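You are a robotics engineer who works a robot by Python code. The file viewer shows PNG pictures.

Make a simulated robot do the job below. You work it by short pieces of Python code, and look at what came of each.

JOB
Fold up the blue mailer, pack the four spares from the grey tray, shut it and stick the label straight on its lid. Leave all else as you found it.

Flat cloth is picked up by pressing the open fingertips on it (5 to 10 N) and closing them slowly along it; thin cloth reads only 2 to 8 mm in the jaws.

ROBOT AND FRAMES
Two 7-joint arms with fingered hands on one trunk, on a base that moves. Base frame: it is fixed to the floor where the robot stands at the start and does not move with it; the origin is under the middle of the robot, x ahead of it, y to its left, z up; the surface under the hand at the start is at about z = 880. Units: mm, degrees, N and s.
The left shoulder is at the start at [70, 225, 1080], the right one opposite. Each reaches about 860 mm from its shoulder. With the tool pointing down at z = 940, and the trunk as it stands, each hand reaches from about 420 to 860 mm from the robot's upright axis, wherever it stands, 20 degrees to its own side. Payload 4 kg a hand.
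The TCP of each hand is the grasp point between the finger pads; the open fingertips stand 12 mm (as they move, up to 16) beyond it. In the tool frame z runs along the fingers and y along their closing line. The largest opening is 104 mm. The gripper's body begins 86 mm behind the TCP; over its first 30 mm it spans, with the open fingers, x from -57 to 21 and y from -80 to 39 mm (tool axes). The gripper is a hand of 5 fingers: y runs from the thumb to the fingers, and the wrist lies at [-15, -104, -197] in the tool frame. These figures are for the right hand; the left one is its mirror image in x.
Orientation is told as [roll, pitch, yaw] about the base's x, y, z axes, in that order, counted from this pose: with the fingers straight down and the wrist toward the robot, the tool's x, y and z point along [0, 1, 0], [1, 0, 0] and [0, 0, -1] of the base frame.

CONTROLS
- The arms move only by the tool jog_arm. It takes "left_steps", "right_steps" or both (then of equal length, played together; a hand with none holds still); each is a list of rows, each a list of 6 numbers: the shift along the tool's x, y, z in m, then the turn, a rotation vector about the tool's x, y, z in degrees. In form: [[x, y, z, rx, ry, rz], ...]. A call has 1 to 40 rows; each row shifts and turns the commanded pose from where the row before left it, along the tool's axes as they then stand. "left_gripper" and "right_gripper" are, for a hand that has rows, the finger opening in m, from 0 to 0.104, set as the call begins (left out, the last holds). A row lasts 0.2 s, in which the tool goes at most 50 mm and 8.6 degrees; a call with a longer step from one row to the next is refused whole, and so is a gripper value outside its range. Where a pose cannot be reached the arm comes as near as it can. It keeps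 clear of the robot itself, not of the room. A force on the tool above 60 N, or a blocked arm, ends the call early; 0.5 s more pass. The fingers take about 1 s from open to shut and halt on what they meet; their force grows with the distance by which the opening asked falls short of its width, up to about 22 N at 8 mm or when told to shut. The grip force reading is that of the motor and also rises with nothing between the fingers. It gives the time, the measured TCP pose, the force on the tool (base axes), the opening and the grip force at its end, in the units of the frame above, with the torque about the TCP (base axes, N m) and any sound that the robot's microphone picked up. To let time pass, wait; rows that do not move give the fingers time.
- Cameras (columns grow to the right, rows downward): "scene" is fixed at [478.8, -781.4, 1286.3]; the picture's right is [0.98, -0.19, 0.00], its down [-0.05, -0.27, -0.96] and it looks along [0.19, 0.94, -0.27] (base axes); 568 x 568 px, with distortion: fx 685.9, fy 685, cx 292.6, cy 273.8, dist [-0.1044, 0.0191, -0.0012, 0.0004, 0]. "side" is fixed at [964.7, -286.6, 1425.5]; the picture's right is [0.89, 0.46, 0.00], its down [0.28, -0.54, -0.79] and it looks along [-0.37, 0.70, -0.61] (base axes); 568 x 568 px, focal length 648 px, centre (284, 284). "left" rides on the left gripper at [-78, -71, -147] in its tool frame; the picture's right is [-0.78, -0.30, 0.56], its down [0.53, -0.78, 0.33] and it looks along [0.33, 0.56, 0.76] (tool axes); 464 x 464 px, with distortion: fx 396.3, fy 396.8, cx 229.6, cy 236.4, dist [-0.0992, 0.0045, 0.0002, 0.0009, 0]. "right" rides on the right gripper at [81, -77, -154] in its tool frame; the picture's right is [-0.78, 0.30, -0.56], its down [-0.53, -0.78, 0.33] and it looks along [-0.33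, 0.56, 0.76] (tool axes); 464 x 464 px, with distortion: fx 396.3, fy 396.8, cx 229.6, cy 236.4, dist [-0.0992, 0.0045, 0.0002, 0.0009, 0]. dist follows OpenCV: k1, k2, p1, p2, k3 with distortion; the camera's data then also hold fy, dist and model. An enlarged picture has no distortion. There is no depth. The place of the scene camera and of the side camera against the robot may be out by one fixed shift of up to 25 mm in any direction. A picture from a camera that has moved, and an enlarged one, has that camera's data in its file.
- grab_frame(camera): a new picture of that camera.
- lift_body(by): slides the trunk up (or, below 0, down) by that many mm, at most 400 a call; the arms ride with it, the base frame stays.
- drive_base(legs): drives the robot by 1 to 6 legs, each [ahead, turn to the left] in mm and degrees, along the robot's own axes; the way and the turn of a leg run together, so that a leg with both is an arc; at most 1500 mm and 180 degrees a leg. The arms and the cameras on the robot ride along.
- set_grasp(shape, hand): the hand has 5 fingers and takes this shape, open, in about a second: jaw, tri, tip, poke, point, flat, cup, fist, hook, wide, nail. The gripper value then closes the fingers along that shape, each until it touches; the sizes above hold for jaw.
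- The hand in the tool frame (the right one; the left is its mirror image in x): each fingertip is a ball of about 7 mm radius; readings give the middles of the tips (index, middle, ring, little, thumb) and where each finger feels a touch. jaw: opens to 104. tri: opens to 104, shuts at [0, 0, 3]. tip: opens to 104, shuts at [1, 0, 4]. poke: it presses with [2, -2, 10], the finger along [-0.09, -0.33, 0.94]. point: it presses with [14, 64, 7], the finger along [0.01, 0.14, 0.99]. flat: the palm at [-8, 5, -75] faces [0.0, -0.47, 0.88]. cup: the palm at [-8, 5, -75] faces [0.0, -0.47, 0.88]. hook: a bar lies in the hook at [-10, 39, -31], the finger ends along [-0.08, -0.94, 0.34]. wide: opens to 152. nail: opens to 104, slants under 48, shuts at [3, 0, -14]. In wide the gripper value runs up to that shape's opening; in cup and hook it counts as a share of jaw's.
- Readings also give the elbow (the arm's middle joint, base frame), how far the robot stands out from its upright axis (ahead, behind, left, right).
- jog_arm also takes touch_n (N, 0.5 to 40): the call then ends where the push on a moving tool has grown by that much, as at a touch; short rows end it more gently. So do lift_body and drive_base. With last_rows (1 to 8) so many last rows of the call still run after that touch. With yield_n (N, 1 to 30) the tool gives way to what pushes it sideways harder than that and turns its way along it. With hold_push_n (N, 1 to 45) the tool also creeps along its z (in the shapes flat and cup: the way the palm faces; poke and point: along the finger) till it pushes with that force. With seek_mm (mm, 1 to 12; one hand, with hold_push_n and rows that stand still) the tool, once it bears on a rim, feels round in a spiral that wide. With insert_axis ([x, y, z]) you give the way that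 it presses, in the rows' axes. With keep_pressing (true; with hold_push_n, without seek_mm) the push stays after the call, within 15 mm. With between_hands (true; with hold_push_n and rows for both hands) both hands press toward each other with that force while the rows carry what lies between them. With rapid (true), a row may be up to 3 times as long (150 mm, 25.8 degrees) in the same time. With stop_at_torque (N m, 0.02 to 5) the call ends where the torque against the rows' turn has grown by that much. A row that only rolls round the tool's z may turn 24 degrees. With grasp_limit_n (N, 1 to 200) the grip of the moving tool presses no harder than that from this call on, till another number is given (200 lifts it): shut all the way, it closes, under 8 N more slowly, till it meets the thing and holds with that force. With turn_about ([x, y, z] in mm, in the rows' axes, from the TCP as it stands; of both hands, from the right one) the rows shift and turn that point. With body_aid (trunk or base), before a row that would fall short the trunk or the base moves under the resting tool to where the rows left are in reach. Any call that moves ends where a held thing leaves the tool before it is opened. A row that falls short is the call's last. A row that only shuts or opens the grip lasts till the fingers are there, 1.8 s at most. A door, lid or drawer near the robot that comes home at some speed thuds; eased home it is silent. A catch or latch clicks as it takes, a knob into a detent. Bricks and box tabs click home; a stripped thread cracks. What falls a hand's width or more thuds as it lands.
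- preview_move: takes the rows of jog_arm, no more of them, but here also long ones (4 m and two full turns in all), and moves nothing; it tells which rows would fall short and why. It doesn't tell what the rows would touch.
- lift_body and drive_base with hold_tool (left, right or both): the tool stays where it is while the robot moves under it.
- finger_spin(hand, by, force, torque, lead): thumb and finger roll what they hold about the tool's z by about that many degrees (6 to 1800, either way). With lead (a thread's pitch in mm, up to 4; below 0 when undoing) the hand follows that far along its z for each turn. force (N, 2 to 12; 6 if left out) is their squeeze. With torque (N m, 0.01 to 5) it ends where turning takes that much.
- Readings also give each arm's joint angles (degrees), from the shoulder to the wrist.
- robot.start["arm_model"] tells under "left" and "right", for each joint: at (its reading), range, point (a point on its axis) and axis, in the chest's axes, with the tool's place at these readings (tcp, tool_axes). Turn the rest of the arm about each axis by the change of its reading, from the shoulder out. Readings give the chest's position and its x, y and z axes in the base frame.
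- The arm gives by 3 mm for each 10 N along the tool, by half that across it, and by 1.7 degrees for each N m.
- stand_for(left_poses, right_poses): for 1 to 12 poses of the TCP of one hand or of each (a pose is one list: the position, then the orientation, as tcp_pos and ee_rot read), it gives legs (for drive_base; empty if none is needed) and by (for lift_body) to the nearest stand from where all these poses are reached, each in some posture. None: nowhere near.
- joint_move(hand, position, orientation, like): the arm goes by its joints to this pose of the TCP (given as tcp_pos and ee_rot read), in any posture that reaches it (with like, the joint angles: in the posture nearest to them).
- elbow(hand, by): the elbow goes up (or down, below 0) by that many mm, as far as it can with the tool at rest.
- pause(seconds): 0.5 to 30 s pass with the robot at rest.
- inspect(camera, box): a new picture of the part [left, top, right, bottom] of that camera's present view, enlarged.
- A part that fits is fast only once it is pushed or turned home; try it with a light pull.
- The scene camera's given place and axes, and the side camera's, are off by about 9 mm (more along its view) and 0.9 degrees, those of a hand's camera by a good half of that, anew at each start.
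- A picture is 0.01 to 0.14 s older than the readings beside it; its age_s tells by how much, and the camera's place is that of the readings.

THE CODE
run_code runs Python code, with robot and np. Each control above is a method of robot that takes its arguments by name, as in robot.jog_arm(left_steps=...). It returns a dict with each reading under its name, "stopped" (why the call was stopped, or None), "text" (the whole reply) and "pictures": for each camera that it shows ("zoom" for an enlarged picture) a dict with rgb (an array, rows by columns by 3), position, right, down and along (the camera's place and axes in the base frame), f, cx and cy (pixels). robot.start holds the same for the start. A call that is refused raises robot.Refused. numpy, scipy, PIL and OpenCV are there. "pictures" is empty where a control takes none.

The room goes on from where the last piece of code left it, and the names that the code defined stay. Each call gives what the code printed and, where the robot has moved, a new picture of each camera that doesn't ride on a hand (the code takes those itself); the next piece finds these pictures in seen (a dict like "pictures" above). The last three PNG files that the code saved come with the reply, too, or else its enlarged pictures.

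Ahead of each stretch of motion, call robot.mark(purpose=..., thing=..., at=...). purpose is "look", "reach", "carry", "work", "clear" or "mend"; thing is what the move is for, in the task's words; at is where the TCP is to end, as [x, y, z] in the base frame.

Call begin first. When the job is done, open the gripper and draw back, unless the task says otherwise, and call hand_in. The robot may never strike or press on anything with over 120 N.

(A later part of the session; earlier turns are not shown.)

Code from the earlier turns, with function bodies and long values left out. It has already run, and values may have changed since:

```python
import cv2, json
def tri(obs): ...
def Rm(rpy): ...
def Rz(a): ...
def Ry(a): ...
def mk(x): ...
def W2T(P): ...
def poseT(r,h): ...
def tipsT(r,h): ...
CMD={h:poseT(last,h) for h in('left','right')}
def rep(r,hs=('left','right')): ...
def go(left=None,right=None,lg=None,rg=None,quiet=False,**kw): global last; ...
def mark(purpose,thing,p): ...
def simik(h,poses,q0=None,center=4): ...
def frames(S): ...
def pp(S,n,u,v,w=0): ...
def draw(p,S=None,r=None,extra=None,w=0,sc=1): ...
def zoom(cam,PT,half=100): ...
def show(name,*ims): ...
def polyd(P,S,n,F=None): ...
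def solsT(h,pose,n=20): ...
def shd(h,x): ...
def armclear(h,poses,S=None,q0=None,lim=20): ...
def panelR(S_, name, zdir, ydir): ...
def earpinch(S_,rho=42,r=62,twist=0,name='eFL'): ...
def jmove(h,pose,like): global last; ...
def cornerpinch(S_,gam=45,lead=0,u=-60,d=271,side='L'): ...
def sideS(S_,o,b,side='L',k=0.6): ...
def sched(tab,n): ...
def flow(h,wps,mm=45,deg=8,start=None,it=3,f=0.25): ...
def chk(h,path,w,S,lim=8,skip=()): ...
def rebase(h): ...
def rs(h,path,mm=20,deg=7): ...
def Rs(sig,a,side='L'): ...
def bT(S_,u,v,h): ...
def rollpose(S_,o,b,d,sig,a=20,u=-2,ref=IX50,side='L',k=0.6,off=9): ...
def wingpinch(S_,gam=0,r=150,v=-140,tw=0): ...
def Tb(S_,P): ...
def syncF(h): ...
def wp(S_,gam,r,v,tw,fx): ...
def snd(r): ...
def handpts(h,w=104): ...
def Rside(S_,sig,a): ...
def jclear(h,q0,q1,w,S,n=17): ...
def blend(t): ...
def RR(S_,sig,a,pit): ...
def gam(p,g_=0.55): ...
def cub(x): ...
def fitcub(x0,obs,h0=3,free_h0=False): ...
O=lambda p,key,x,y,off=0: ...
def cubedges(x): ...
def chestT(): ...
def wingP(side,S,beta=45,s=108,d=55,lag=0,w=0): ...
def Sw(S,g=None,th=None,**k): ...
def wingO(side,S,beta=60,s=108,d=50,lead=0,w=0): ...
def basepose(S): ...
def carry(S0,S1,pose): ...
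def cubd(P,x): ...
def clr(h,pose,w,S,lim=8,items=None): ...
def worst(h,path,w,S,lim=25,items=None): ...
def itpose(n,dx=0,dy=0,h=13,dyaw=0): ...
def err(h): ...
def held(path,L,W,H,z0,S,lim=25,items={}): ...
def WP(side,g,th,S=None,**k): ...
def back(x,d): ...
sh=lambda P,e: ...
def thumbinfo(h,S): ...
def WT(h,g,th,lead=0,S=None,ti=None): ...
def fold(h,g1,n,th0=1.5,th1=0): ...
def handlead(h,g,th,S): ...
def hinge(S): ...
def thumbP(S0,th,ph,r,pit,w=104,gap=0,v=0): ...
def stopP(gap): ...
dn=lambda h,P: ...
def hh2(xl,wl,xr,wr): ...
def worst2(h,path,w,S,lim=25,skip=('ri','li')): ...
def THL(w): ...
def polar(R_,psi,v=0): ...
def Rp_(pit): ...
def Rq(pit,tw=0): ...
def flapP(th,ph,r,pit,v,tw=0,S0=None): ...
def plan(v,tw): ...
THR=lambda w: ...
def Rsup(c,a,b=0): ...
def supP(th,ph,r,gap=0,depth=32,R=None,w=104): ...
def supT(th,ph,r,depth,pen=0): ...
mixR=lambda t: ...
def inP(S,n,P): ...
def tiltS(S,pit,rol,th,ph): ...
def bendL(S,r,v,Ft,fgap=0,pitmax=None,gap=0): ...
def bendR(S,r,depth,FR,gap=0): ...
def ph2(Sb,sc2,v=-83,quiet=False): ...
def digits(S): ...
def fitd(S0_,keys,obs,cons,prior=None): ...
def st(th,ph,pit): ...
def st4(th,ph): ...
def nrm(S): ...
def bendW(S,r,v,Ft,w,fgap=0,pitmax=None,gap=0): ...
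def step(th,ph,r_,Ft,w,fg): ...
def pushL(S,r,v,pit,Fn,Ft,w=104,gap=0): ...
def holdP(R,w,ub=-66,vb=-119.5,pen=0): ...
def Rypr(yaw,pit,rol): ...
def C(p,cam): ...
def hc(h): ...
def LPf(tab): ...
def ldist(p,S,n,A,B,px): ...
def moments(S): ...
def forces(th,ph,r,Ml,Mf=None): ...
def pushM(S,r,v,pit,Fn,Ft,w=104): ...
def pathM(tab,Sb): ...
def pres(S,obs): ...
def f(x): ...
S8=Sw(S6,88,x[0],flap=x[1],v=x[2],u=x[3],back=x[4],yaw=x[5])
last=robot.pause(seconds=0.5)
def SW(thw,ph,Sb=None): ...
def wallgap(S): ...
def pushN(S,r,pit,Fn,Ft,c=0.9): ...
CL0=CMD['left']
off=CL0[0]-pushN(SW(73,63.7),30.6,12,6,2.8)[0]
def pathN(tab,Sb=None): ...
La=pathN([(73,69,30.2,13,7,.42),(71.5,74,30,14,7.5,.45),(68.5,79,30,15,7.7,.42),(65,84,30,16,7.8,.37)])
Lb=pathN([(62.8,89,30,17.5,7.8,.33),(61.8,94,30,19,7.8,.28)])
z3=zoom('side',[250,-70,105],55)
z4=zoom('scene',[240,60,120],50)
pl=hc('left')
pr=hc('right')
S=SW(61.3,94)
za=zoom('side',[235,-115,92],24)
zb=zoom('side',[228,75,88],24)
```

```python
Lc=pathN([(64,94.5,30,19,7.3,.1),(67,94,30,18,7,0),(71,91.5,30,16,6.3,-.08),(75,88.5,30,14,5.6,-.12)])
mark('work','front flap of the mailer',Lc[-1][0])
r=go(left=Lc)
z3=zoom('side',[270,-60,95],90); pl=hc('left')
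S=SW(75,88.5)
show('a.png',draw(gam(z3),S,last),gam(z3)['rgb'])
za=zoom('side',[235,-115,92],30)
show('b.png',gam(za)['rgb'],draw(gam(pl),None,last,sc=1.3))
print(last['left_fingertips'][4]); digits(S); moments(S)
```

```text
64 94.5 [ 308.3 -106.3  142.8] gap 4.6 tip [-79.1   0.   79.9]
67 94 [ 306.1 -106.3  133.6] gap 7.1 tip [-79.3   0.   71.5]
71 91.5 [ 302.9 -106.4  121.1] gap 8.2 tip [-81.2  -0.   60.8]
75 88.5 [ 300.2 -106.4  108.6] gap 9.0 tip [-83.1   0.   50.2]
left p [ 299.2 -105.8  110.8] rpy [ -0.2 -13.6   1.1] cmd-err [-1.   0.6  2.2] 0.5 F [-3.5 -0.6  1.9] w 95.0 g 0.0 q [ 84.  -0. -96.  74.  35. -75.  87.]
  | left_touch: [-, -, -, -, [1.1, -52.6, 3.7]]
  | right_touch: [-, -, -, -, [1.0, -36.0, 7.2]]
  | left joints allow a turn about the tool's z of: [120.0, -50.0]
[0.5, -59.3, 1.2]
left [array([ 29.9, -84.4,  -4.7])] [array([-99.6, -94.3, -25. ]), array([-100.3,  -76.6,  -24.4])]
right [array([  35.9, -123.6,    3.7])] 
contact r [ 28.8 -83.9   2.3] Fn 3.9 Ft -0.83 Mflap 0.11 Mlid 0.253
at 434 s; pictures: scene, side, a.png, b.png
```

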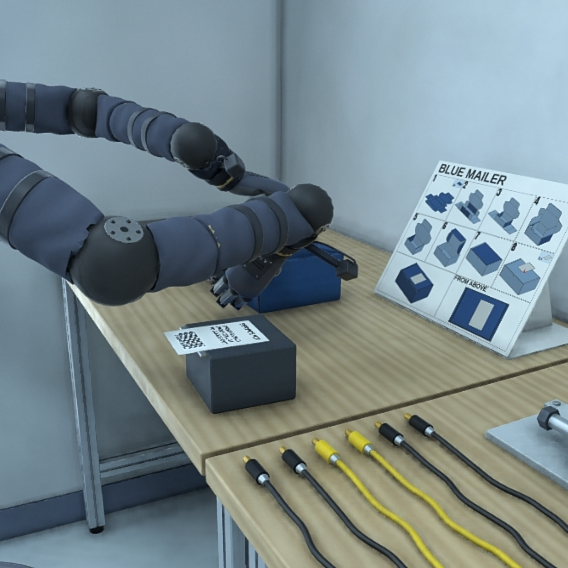

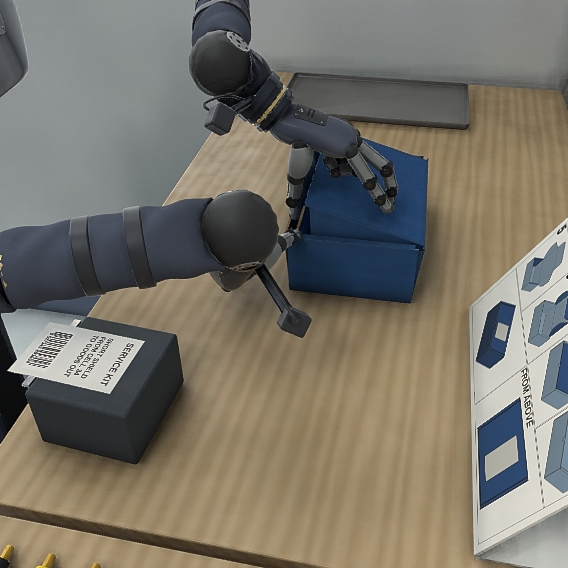

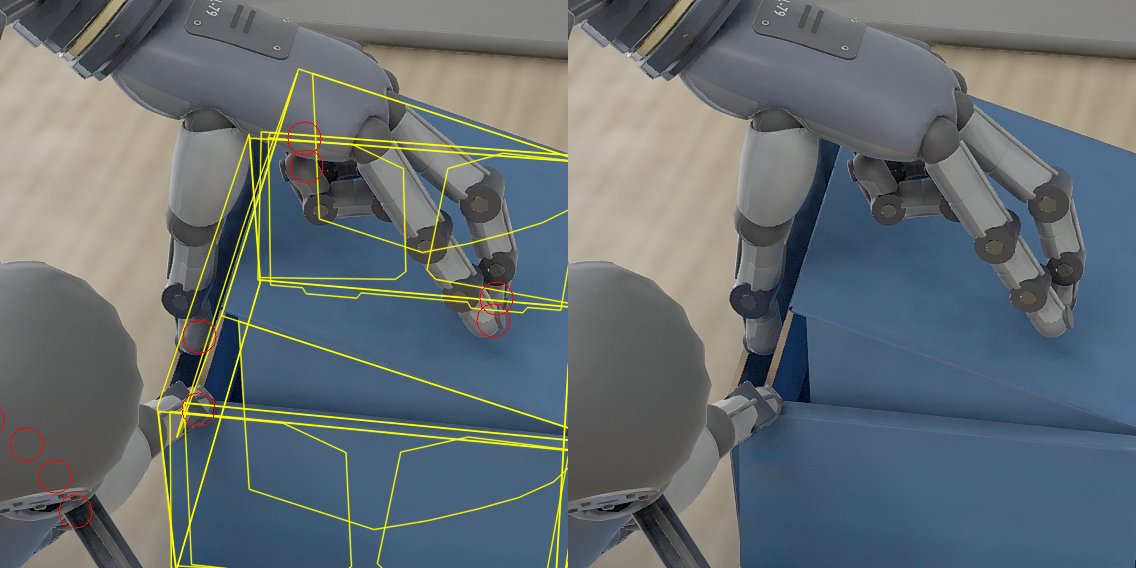

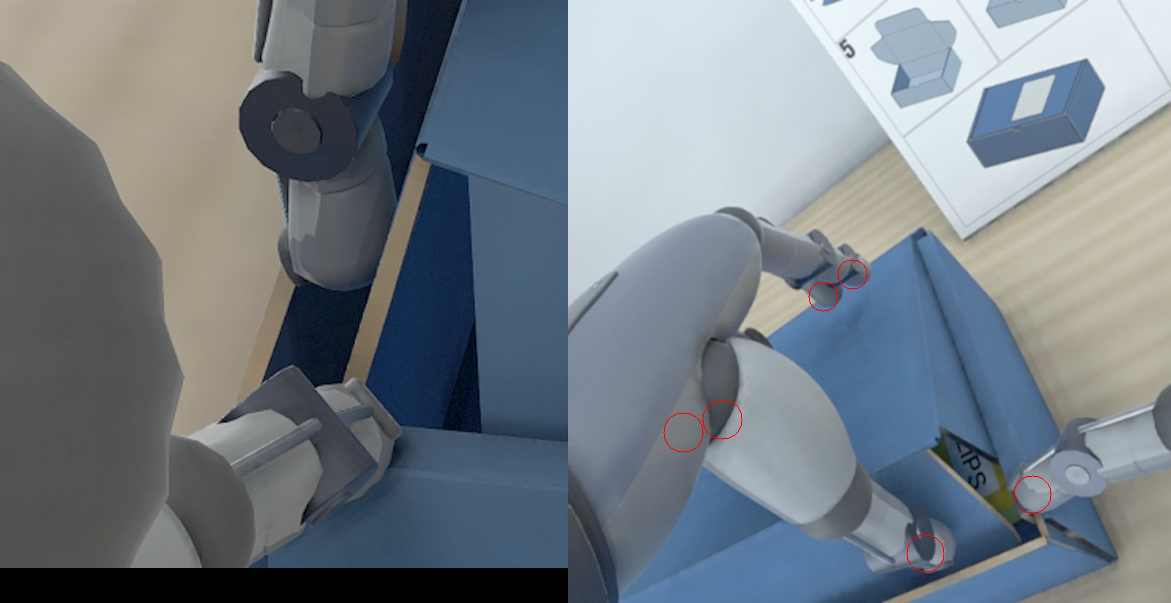

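```python
def thp(u,v,h,p,S=None,w=104):
    S=S or S8; R=Rz(S['yaw'])@Ry(-p)@Rm([0,0,0]); return (bT(S,u,v,h)-R@[0.3,-(w/2+7.2),2.5]-np.array([0,0,1.5]),R)
print(Tb(S8,tipsT(last,'left')[4]))
Ld=[thp(-85,-84,102,14),thp(-97,-72,103,14.5),thp(-103,-52,97,15),thp(-103,-38,86,15),thp(-103,-35,75,15),thp(-103,-35,66,15),thp(-103,-35,60.5,15)]
print(CMD['left'][0],[x[0].round() for x in Ld]); simik('left',Ld)
for x,th in zip(Ld,(74.5,74.5,74.5,74.5,80,87,91)): print(worst2('left',[x],104,SW(th,82),14,skip=('ri','li')),hh2(x,104,poseT(last,'right'),60))
```

```text
[-74.6 -84.4  95.7]
[ 300.2 -106.4  108.6] [array([ 288., -105.,  117.]), array([276., -94., 119.]), array([269., -74., 113.]), array([269., -60., 102.]), array([269., -57.,  91.]), array([269., -57.,  82.]), array([269., -57.,  77.])]
left ik maxerr 0.0 min margin 23 end q [ 78.   9. -95.  89.  26. -79.  90.] min elbow h 281
{'front': (8, np.str_('th2'), 0), 'lid': (14, np.str_('th1'), 0), 'flap': (4, np.str_('th2'), 0)} (30, 'th2', 'th2')
{'front': (13, np.str_('th2'), 0)} (46, 'th2', 'th2')
{'front': (13, np.str_('th2'), 0), 'lid': (11, np.str_('mi2'), 0)} (65, 'th2', 'th2')
{'front': (9, np.str_('th2'), 0), 'lid': (0, np.str_('mi2'), 0)} (75, 'th2', 'ri2')
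{'front': (9, np.str_('th2'), 0), 'lid': (-3, np.str_('mi2'), 0)} (75, 'th2', 'ri2')
{'front': (9, np.str_('th1'), 0), 'lid': (-3, np.str_('mi2'), 0)} (71, 'cam0', 'p30')
{'front': (8, np.str_('th1'), 0), 'lid': (-3, np.str_('mi2'), 0)} (68, 'cam0', 'p30')
at 434 s; pictures: none, as the robot has not moved
```

```python
Ld=Ld[:4]+[thp(-103,-35,77,15),thp(-103,-35,69,15),thp(-103,-35,62.5,15)]
mark('work','lid of the mailer',Ld[-1][0])
r=go(left=Ld)
z3=zoom('side',[310,-30,70],105); z4=zoom('scene',[310,-60,60],80); pl=hc('left')
S=SW(90,83)
show('a.png',draw(gam(z3),S,last),gam(z3)['rgb'])
show('b.png',gam(z4)['rgb'],draw(gam(pl),None,last,sc=1.3))
print([Tb(S8,p).round(1) for p in tipsT(last,'left')])
```

```text
left p [268.2 -55.5  83.7] rpy [  0.1 -15.6   1.1] cmd-err [-0.7  1.1  5. ] 0.6 F [-1.8 -0.5  4. ] w 99.7 g 0.1 q [ 82.   9. -99.  89.  29. -78.  94.]
  | left_touch: [-, [9.1, 61.4, 10.9], -, -, -]
  | right_touch: [-, -, -, -, [2.9, -37.9, 7.9]]
  | left joints allow a turn about the tool's z of: [60.0, -80.0]
[array([  9.6, -43.7,  96.5]), array([ 11.8, -26. ,  95.1]), array([-68.5,  -9.2, 134.9]), array([-71.1,   1.6, 141.2]), array([-105. ,  -33.8,   66.3])]
at 436 s; pictures: scene, side, a.png, b.png
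```

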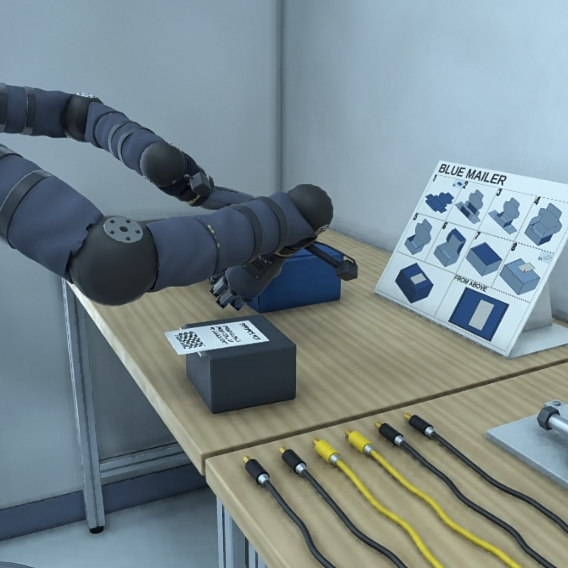

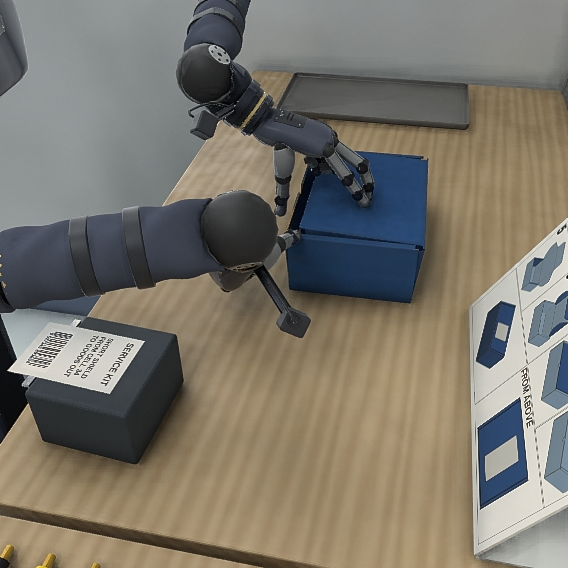

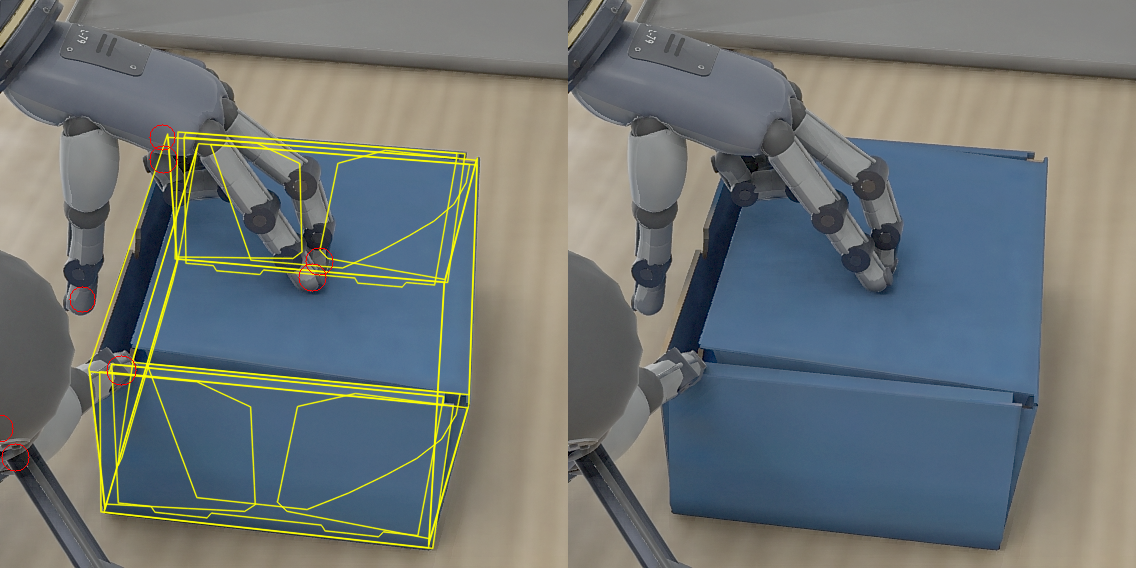

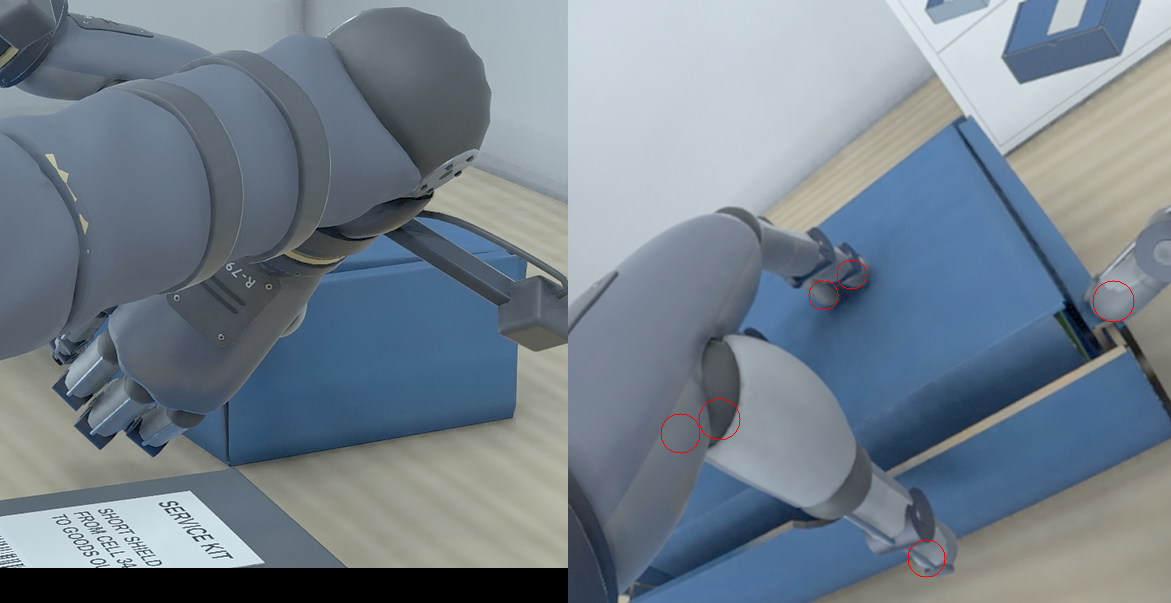

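```python
CL0=CMD['left']; xl=poseT(last,'left'); fp=tipsT(last,'left')[1]
def rotL(d,dp):
    Rr=Rz(S8['yaw'])@Ry(-dp)@Rz(-S8['yaw']); return (fp+Rr@(CL0[0]-fp)+Rz(S8['yaw'])@np.array(d,float),Rr@CL0[1])
Le=[rotL([5,0,-1],1),rotL([8,0,-4],2),rotL([8,0,-8],2)]
mark('work','lid of the mailer',Le[-1][0])
r=go(left=Le)
z3=zoom('side',[310,-30,70],105)
show('a.png',gam(z3)['rgb'])
print([Tb(S8,p).round(1) for p in tipsT(last,'left')],last['left_fingertips'])
```

```text
left p [276.6 -56.   74.3] rpy [ -0.2 -17.8   1. ] cmd-err [-0.9  0.5  5.6] 0.9 F [-1.8  0.1  5.3] w 101.2 g 0.2 q [  81.    9. -100.   88.   25.  -76.   95.]
  | left_touch: [-, [9.7, 62.1, 10.4], -, -, -]
  | right_touch: [-, -, -, -, [2.5, -39.3, 9.6]]
  | left joints allow a turn about the tool's z of: [60.0, -80.0]
[array([ 18.7, -44.2,  89.2]), array([ 18.7, -26. ,  89.3]), array([-62. ,  -9.5, 124.5]), array([-64.7,   1.3, 130.7]), array([-95.8, -34.4,  54.7])] [[-9.2, 59.3, 3.4], [9.0, 59.2, 3.2], [25.0, -6.9, -55.0], [35.8, -7.7, -61.8], [0.2, -60.4, 1.2]]
at 437 s; pictures: scene, side, a.png
```

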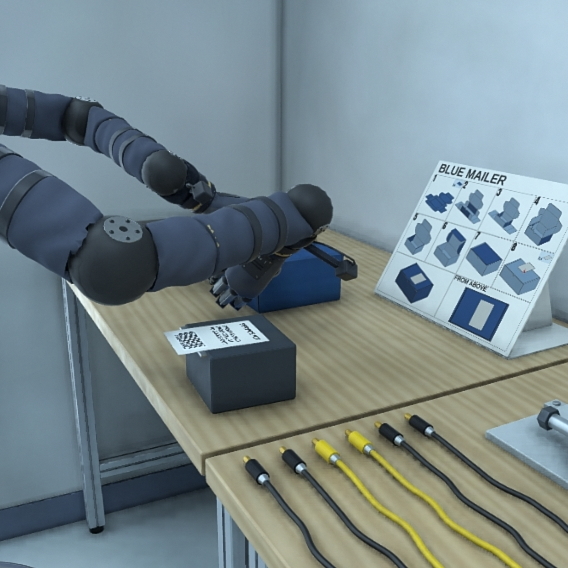

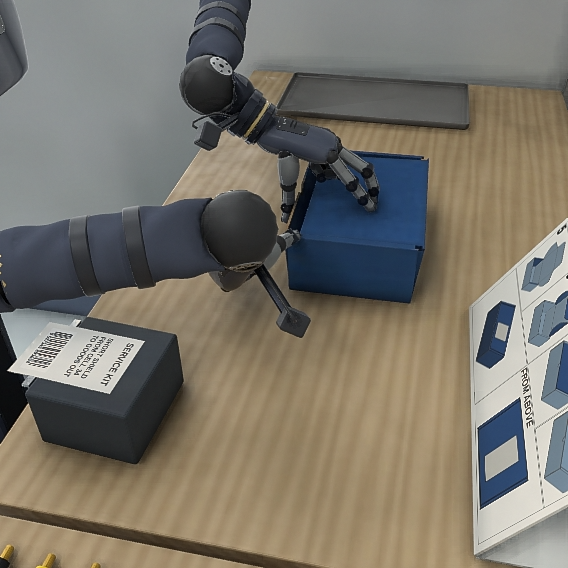

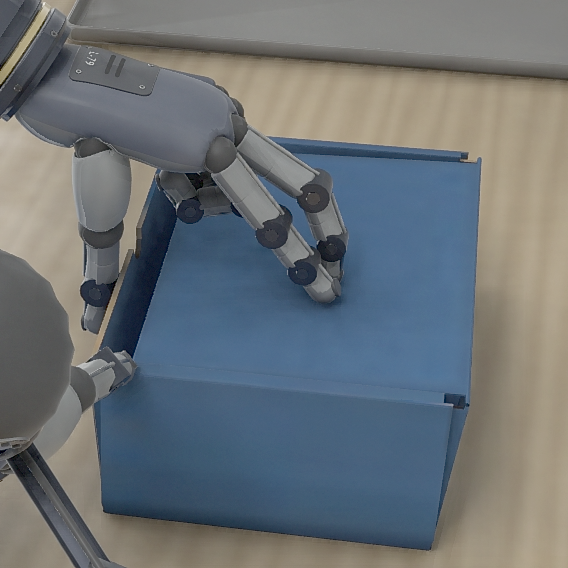

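```python
CL0=CMD['left']; Lf=[(CL0[0]+[0,0,-1.5],CL0[1]),(CL0[0]+[0,0,-2.5],CL0[1])]+[(CL0[0]+[0,0,-2.5],CL0[1])]*3
mark('work','lid of the mailer',Lf[-1][0])
r=go(left=Lf,lg=76,grasp_limit_n=14)
z3=zoom('side',[310,-30,70],105); pl=hc('left')
show('a.png',gam(z3)['rgb'],draw(gam(pl),None,last,sc=1.3))
print([Tb(S8,p).round(1) for p in tipsT(last,'left')],last['left_fingertips'])
```

```text
left p [278.8 -54.9  74.4] rpy [ -0.1 -18.3   1.3] cmd-err [1.3 1.6 8.2] 1.3 F [ 1.3  0.8 11.6] w 88.8 g 14.2 q [  81.    9. -100.   87.   24.  -76.   96.]
  | left_touch: [[-9.2, 51.7, 8.8], [10.2, 58.0, 11.2], -, -, [-0.2, -43.7, 5.9]]
  | right_touch: [-, -, -, -, [2.5, -39.0, 8.5]]
  | left joints allow a turn about the tool's z of: [60.0, -80.0]
[array([ 12.6, -42.5,  87.3]), array([ 17.1, -24.2,  89.9]), array([-60.6,  -8.3, 124.3]), array([-63.2,   2.2, 130.6]), array([-83.2, -33.7,  55.8])] [[-8.9, 50.6, 3.2], [9.4, 55.8, 2.1], [25.3, -7.2, -55.0], [35.8, -7.7, -61.8], [0.1, -50.2, 3.0]]
at 439 s; pictures: scene, side, a.png
```

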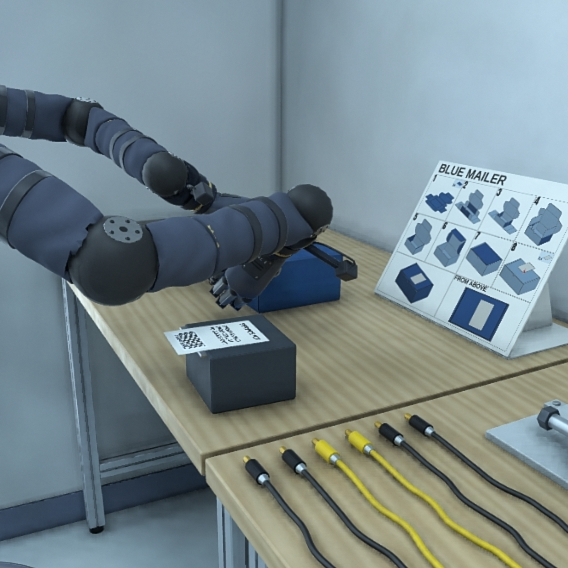

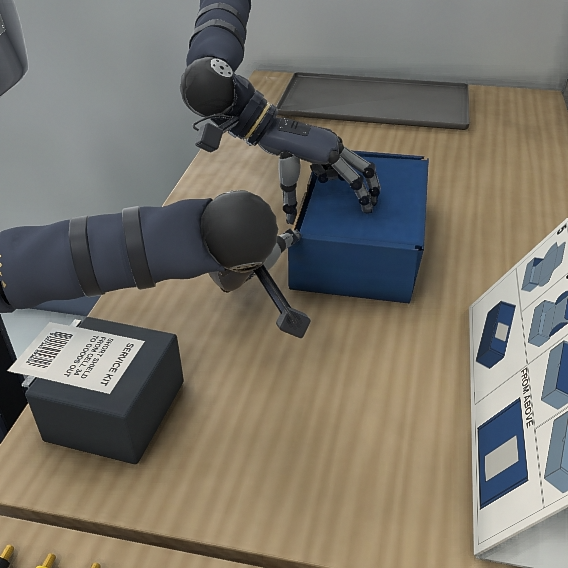

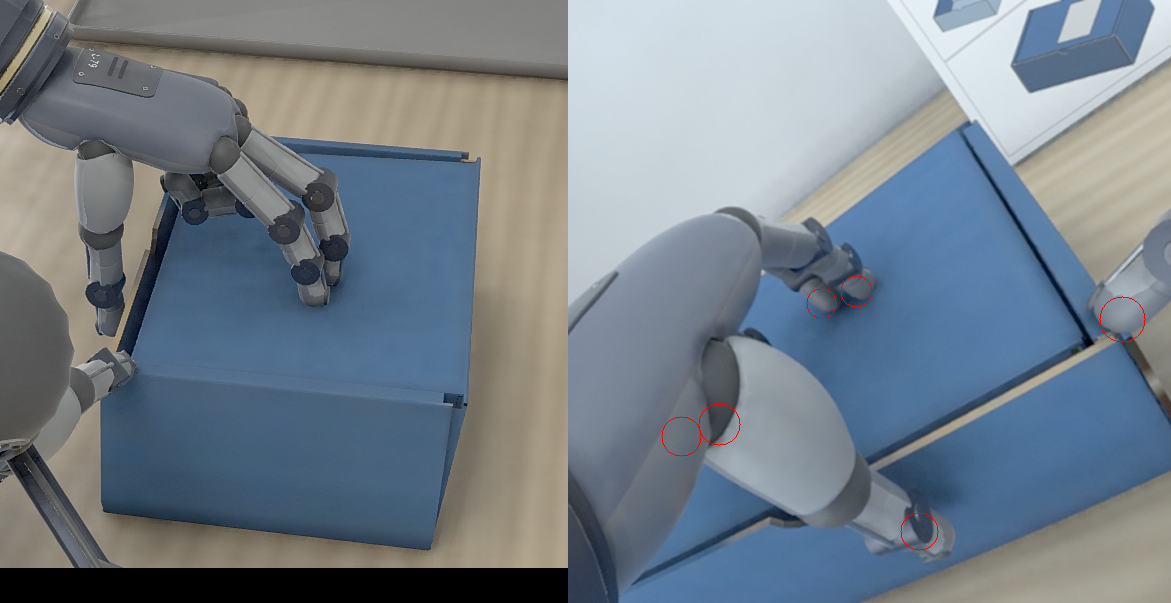

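```python
last=robot.pause(seconds=0.5); rep(last); print(last['left_torque'],last['left_fingertips'])
za=zoom('side',[395,-135,75],30); zb=zoom('side',[240,-110,80],30)
show('a.png',gam(za)['rgb'],gam(zb)['rgb'])
```

```text
left p [277.7 -56.4  75.9] rpy [ -0.2 -18.9   1.2] cmd-err [0.2 0.1 9.7] 1.9 F [-2.6  1.1 13.4] w 86.7 g 13.6 q [  81.    9. -100.   88.   24.  -77.   96.]
right p [ 219.8 -149.5   63. ] rpy [ -63.6   42.9 -178.9] cmd-err [ 1.7 -0.8  5.3] 1.4 F [ 2.4 -2.4 11.1] w 60.5 g 0.1 q [ 52.  40. -50.  74. -73.  87. -21.]
  | left_touch: [[-11.4, 50.1, 9.8], [9.8, 54.7, 10.6], -, -, [-0.2, -42.2, 6.4]]
  | right_touch: [-, -, -, -, [2.2, -38.7, 9.0]]
[0.21, -0.8, -0.01] [[-8.1, 47.5, 4.0], [8.8, 51.4, 3.0], [24.7, -7.6, -60.4], [36.1, -8.3, -66.4], [0.8, -47.4, 4.5]]
at 439 s; pictures: scene, side, a.png
```

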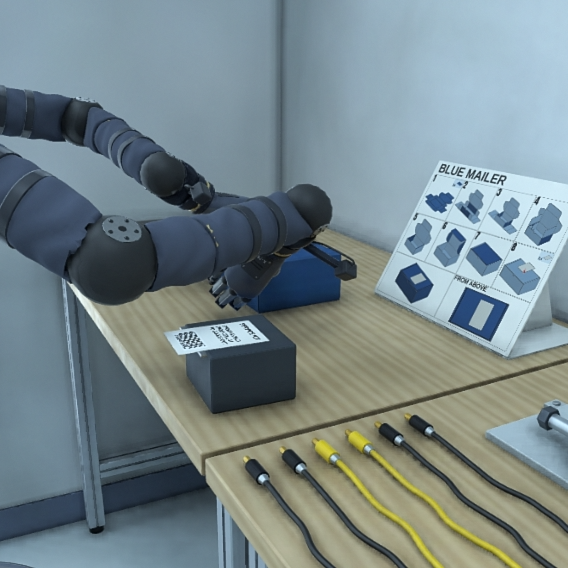

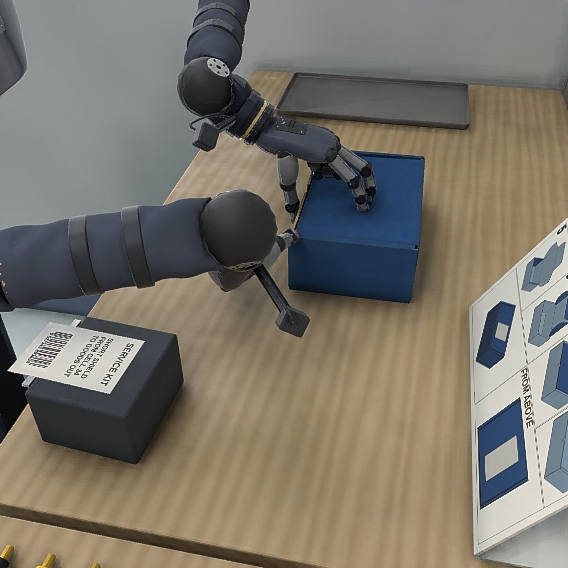

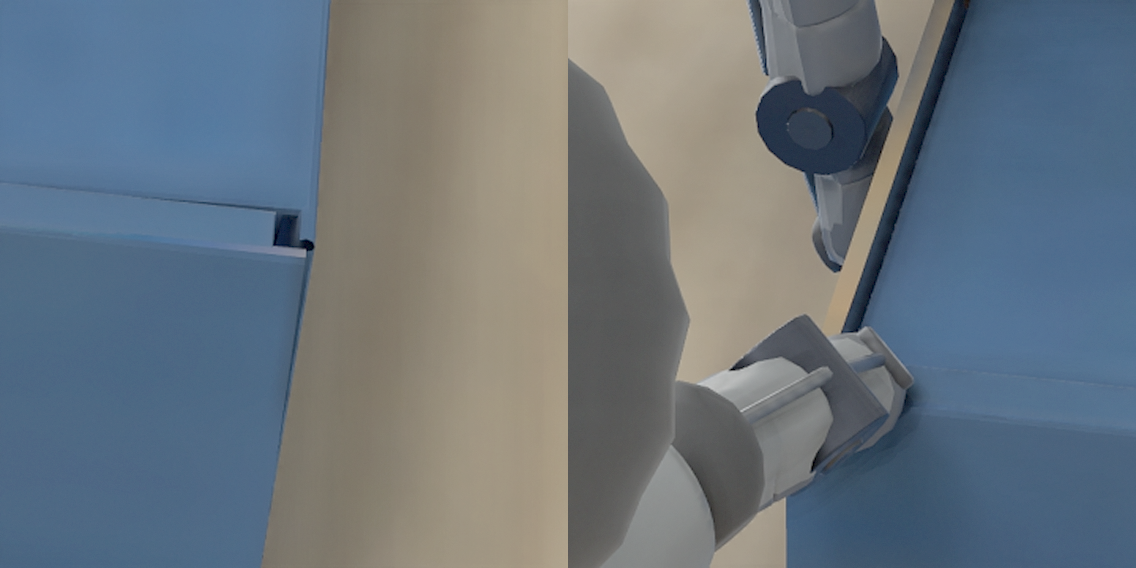

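```python
k1=C(robot.inspect(camera='scene',box=[435,270,520,355])['pictures']['zoom'],'scene')
k2=C(robot.inspect(camera='scene',box=[485,230,568,313])['pictures']['zoom'],'scene')
k3=C(robot.inspect(camera='side',box=[440,385,568,513])['pictures']['zoom'],'side')
show('a.png',k1['rgb'],k2['rgb'],k3['rgb'])
l1=C(robot.inspect(camera='scene',box=[155,280,305,430])['pictures']['zoom'],'scene')
l2=C(robot.inspect(camera='side',box=[0,285,160,445])['pictures']['zoom'],'side')
show('b.png',cv2.resize(l1['rgb'],None,fx=2,fy=2,interpolation=cv2.INTER_CUBIC))
show('c.png',cv2.resize(l2['rgb'],None,fx=2,fy=2,interpolation=cv2.INTER_CUBIC))
```

```text
at 439 s; pictures: a.png, b.png, c.png
```

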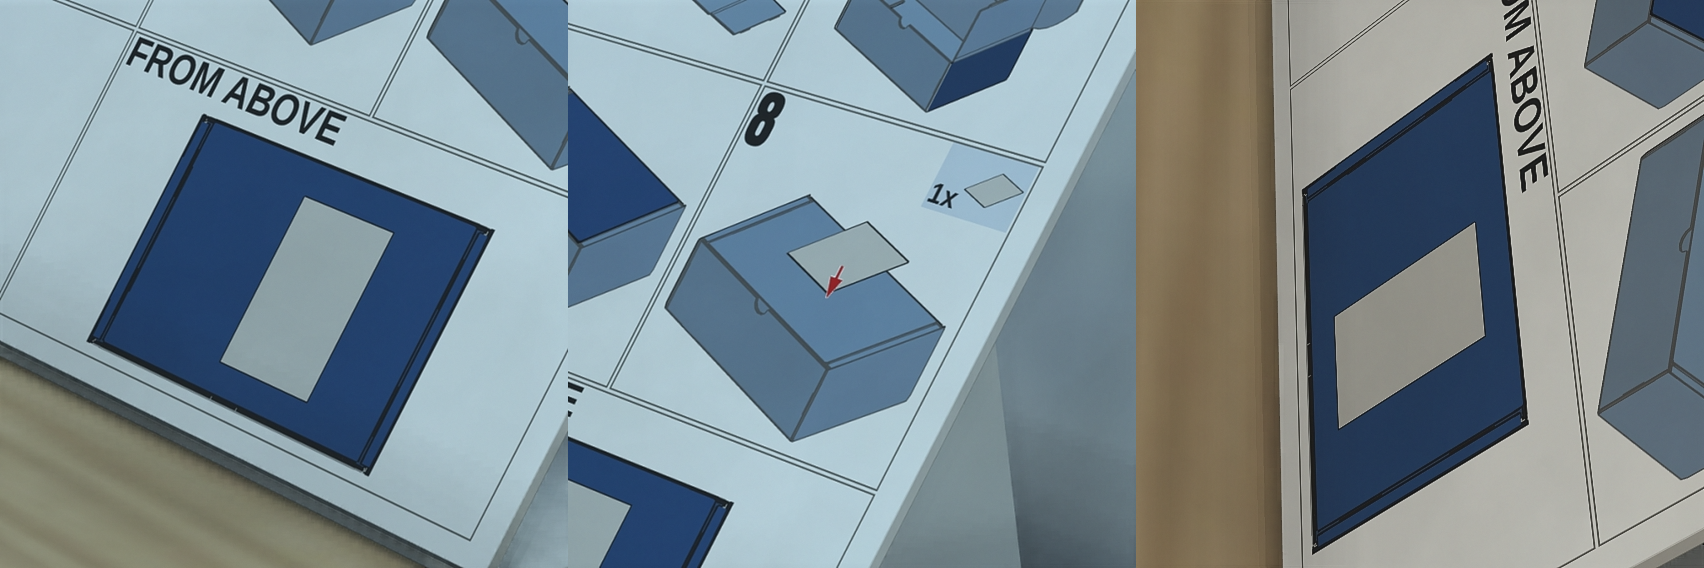

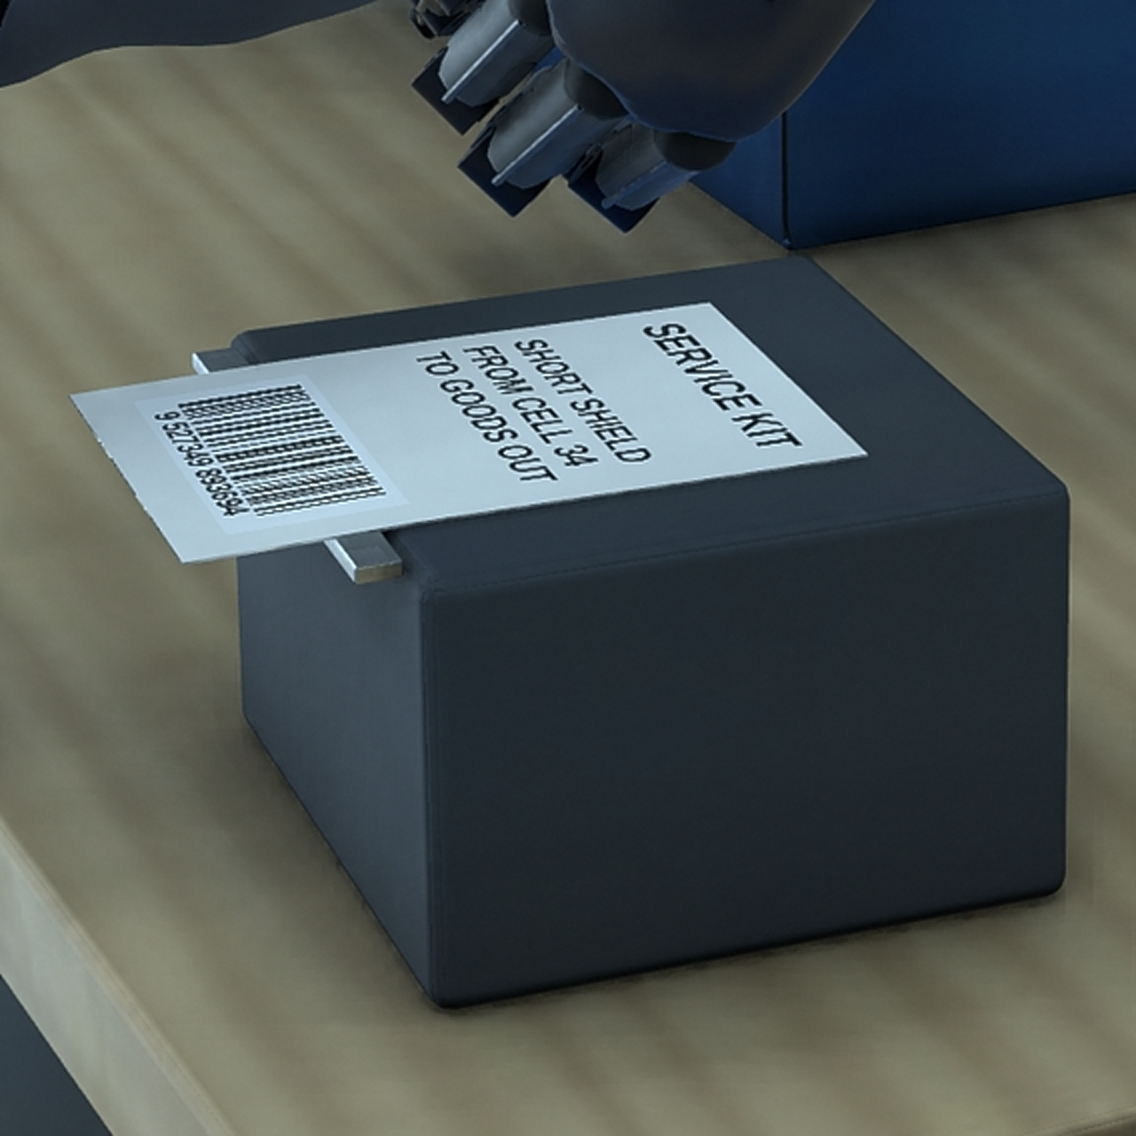

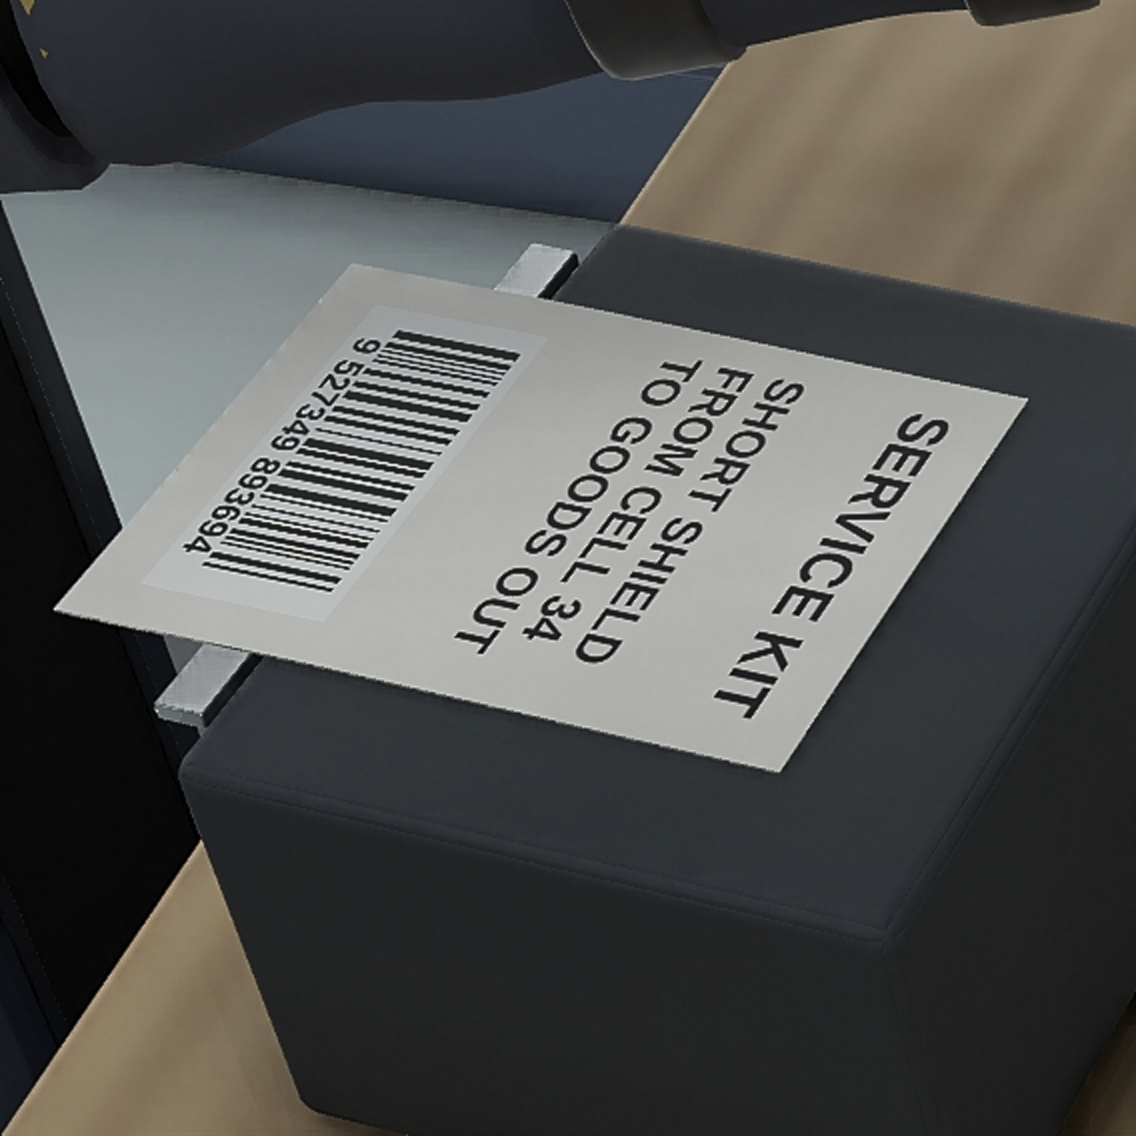

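```python
dst=np.float32([[80,123.3],[80,-123.3],[-80,-123.3],[-80,123.3]])
for src,lab in[([[204,115],[494,231],[368,475],[87,341]],[[305,196],[393,233],[307,402],[220,361]]),
               ([[1492-1136,54],[1528-1136,423],[1313-1136,553],[1302-1136,190]],[[1475-1136,223],[1485-1136,336],[1338-1136,430],[1334-1136,318]])]:
    H=cv2.getPerspectiveTransform(np.float32(src),dst); P=cv2.perspectiveTransform(np.float32([lab]),H)[0]; print(P.round(1),P.mean(0).round(1))
cs={'nL':((70,393),(352,264)),'nR':((184,563),(54,609)),'fR':((868,454),(781,772)),'fL':((710,303),(1028,398)),'barL':((192,353),(532,243)),'barR':((356,571),(155,709)),'barRb':((401,563),(203,713))}
LB={}
for k,(a,b) in cs.items():
    try: t=tri([l1,l2],[np.array(a)/2,np.array(b)/2])
    except Exception as e: print(e); break
    print(k,t)
```

```text
[[ 56.9  18.1]
 [ 56.4 -56.6]
 [-56.4 -57.5]
 [-56.1  17.8]] [  0.2 -19.6]
[[ 56.1  17.2]
 [ 56.2 -57.3]
 [-57.1 -57.5]
 [-56.8  17. ]] [ -0.4 -20.2]
tri() takes 1 positional argument but 2 were given
at 439 s; pictures: none, as the robot has not moved
```

```python
for k,(a,b) in cs.items():
    X,e=tri([(l1,a[0]/2,a[1]/2),(l2,b[0]/2,b[1]/2)]); LB[k]=W2T(X); print(k,LB[k].round(1),np.round(e,1))
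for nm,a,b in[('dTopFR',(428,592),(183,770)),('dTopBR',(1068,487),(887,940)),('dTopFL',(238,337),(618,224)),('dBotFR',(440,1006),(305,1105))]:
    X,e=tri([(l1,a[0]/2,a[1]/2),(l2,b[0]/2,b[1]/2)]); LB[nm]=W2T(X); print(nm,LB[nm].round(1),np.round(e,1))
d=(LB['fL']+LB['fR']-LB['nL']-LB['nR'])/2; e=(LB['nL']+LB['fL']-LB['nR']-LB['fR'])/2
print(np.linalg.norm(d),np.linalg.norm(e),np.degrees(np.arctan2(d[1],d[0])),np.degrees(np.arctan2(-e[0],e[1])),np.degrees(np.arcsin(d[2]/113)))
print(last['text'])
```

```text
nL [  15.3 -338.8   75.3] [0.1 0.1]
nR [   9.6 -413.7   75.1] [0.3 0.3]
fR [ 122.2 -422.5   75.8] [0.3 0.3]
fL [ 127.8 -347.6   75.9] [0.3 0.3]
barL [  39.9 -328.7   74.9] [0.1 0.1]
barR [  32.6 -427.4   74.5] [0.1 0.1]
barRb [  39.8 -427.2   74.6] [0.4 0.4]
dTopFR [  41.  -435.6   72.7] [0.3 0.3]
dTopBR [ 146.7 -445.4   74.1] [0.3 0.3]
dTopFL [  50.4 -321.3   73.7] [0.4 0.4]
dBotFR [  40.8 -436.4    2.6] [0.2 0.2]
112.86988241102281 75.10211746407869 -4.473372778179425 -4.336849619343692 0.3064482719842844
clock: 439.2
left_tcp_pos: [668.7, 397.9, 956.6]
left_ee_rot: [-0.2, -18.9, 17.3]
left_contact_force: [-2.8, 0.3, 13.4]
left_mean force: [-2.11, 0.98, 12.62]
left_torque: [0.21, -0.8, -0.01]
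left_gripper_width: 86.7
left_grip_force: 13.6
left_shape: tri
left_fingertips: [[-8.1, 47.5, 4.0], [8.8, 51.4, 3.0], [24.7, -7.6, -60.4], [36.1, -8.3, -66.4], [0.8, -47.4, 4.5]]
left_touch: [[-11.4, 50.1, 9.8], [9.8, 54.7, 10.6], -, -, [-0.2, -42.2, 6.4]]
left_joint angles: [80.7, 8.6, -100.5, 87.9, 23.8, -76.9, 96.1]
left_elbow: [364.2, 629.6, 1179.5]
right_tcp_pos: [639.0, 292.4, 943.7]
right_ee_rot: [-63.6, 42.9, -162.8]
right_contact_force: [3.0, -1.6, 11.1]
right_mean force: [3.46, -2.46, 10.76]
right_torque: [0.24, -0.25, -0.12]
right_gripper_width: 60.5
right_grip_force: 0.1
right_shape: wide
right_fingertips: [[6.2, 37.2, 3.9], [-10.2, 36.6, 3.8], [-27.7, 38.1, 0.6], [-43.6, 40.3, -11.8], [0.2, -37.8, 3.3]]
right_touch: [-, -, -, -, [2.2, -38.7, 9.0]]
right_joint angles: [51.6, 39.7, -50.4, 74.4, -73.3, 87.3, -20.8]
right_elbow: [448.9, -53.6, 1077.5]
trunk travel left (down, up): [-728.0, 212.0]
robot x, y, heading: [56.8, 281.3, 15.9]
stands out: [685.0, 270.0, 318.0, 503.0]
chest position: [54.1, 276.6, 1234.8]
chest axes: [[0.9613, 0.2756, 0.0029], [-0.2756, 0.9613, 0.0001], [-0.0028, -0.0009, 1.0]]
at 439 s; pictures: none, as the robot has not moved
```

```python
LY=-4.4; Ln=(LB['nL']+LB['nR'])/2; Ln[2]=75.3
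SC=Sw(S8,88,90,flap=90,back=89.5,front=90)
def pickP(yr,depth=9,back=0,dz=0,pit=0): return (Ln+Rz(LY)@[depth-back,0,dz],Rypr(LY+yr,pit,0))
def placeP(x,tilt,gap=0):
    # x: pinch pose on the lying label -> pose with the far edge on the lid
    far=Ln+Rz(LY)@[113,0,0]; A=Rz(SC['yaw'])@Ry(tilt)@Rz(-LY)
    return (bT(SC,56.5,-20,85.3+gap)+A@(x[0]-far),A@x[1])
for yr in(0,15,25):
    x=pickP(yr); xp=placeP(x,19)
    print(yr,'shd',round(shd('right',x)),round(shd('right',xp)),xp[0].round(),worst2('right',[xp],0,SC,20,skip=('ri','li')))
    pth=flow('right',[(np.array([170,-200,130.]),Rypr(55,15,-30)),(np.array([20,-290,120.]),Rypr(30,5,-8)),pickP(yr,back=60,dz=8),pickP(yr,back=25)],mm=40,deg=8)+[x]
    o=simik('right',pth); print(armclear('right',pth,None,lim=30),worst('right',pth[:-1],60,None,lim=25,items={}) if False else '')
    for q,m,el in solsT('right',x,8)[:3]: print('   ',q.round(),round(m),el.round())
```

```text
0 shd 236 450 [273. -41. 119.] {'front': (-1, np.str_('mi0'), 0), 'lid': (-1, np.str_('mi1'), 0), 'flap': (-1, np.str_('mi1'), 0)}
right ik maxerr 31.8 min margin 0 end q [ 112.  127. -147.  144. -164.   38.   49.] min elbow h 212
{} 
    [ -55.   40.   22.  144.   11.  -43. -142.] 0 [-468. -446.  197.]
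    [ -30.   -5.   36.  144. -145.   66.  -22.] 0 [-427. -212.   60.]
    [158.  78. 137. 144. -32. -58. -58.] 0 [-244. -553.  401.]
15 shd 265 433 [273. -41. 119.] {'front': (0, np.str_('mi1'), 0), 'lid': (0, np.str_('mi1'), 0), 'flap': (0, np.str_('mi1'), 0)}
right ik maxerr 7.4 min margin 0 end q [ 114.  133. -147.  139. -143.   27.   16.] min elbow h 213
{} 
    [-10. 109. -57. 139. 128.  42. 134.] 5 [-251. -545.  443.]
    [  70.  109. -123.  139.  -29.  -24.  -82.] 5 [-368. -545.  374.]
    [  46.  106. -103.  139.  -41.  -29.  -66.] 5 [-332. -550.  401.]
25 shd 291 433 [273. -41. 119.] {'front': (0, np.str_('mi1'), 0), 'lid': (0, np.str_('mi1'), 0), 'flap': (0, np.str_('mi1'), 0)}
right ik maxerr 0.0 min margin 1 end q [  95.  120. -135.  133. -130.   11.    8.] min elbow h 213
{} 
    [ 12. 109. -74. 133. 110.  26. 143.] 11 [-292. -546.  441.]
    [-20.   1.  51. 133.  63. -88. 131.] 11 [-378. -250.   40.]
    [  72.  112. -121.  133.  -32.   -8.  -84.] 11 [-383. -540.  377.]
at 439 s; pictures: none, as the robot has not moved
```

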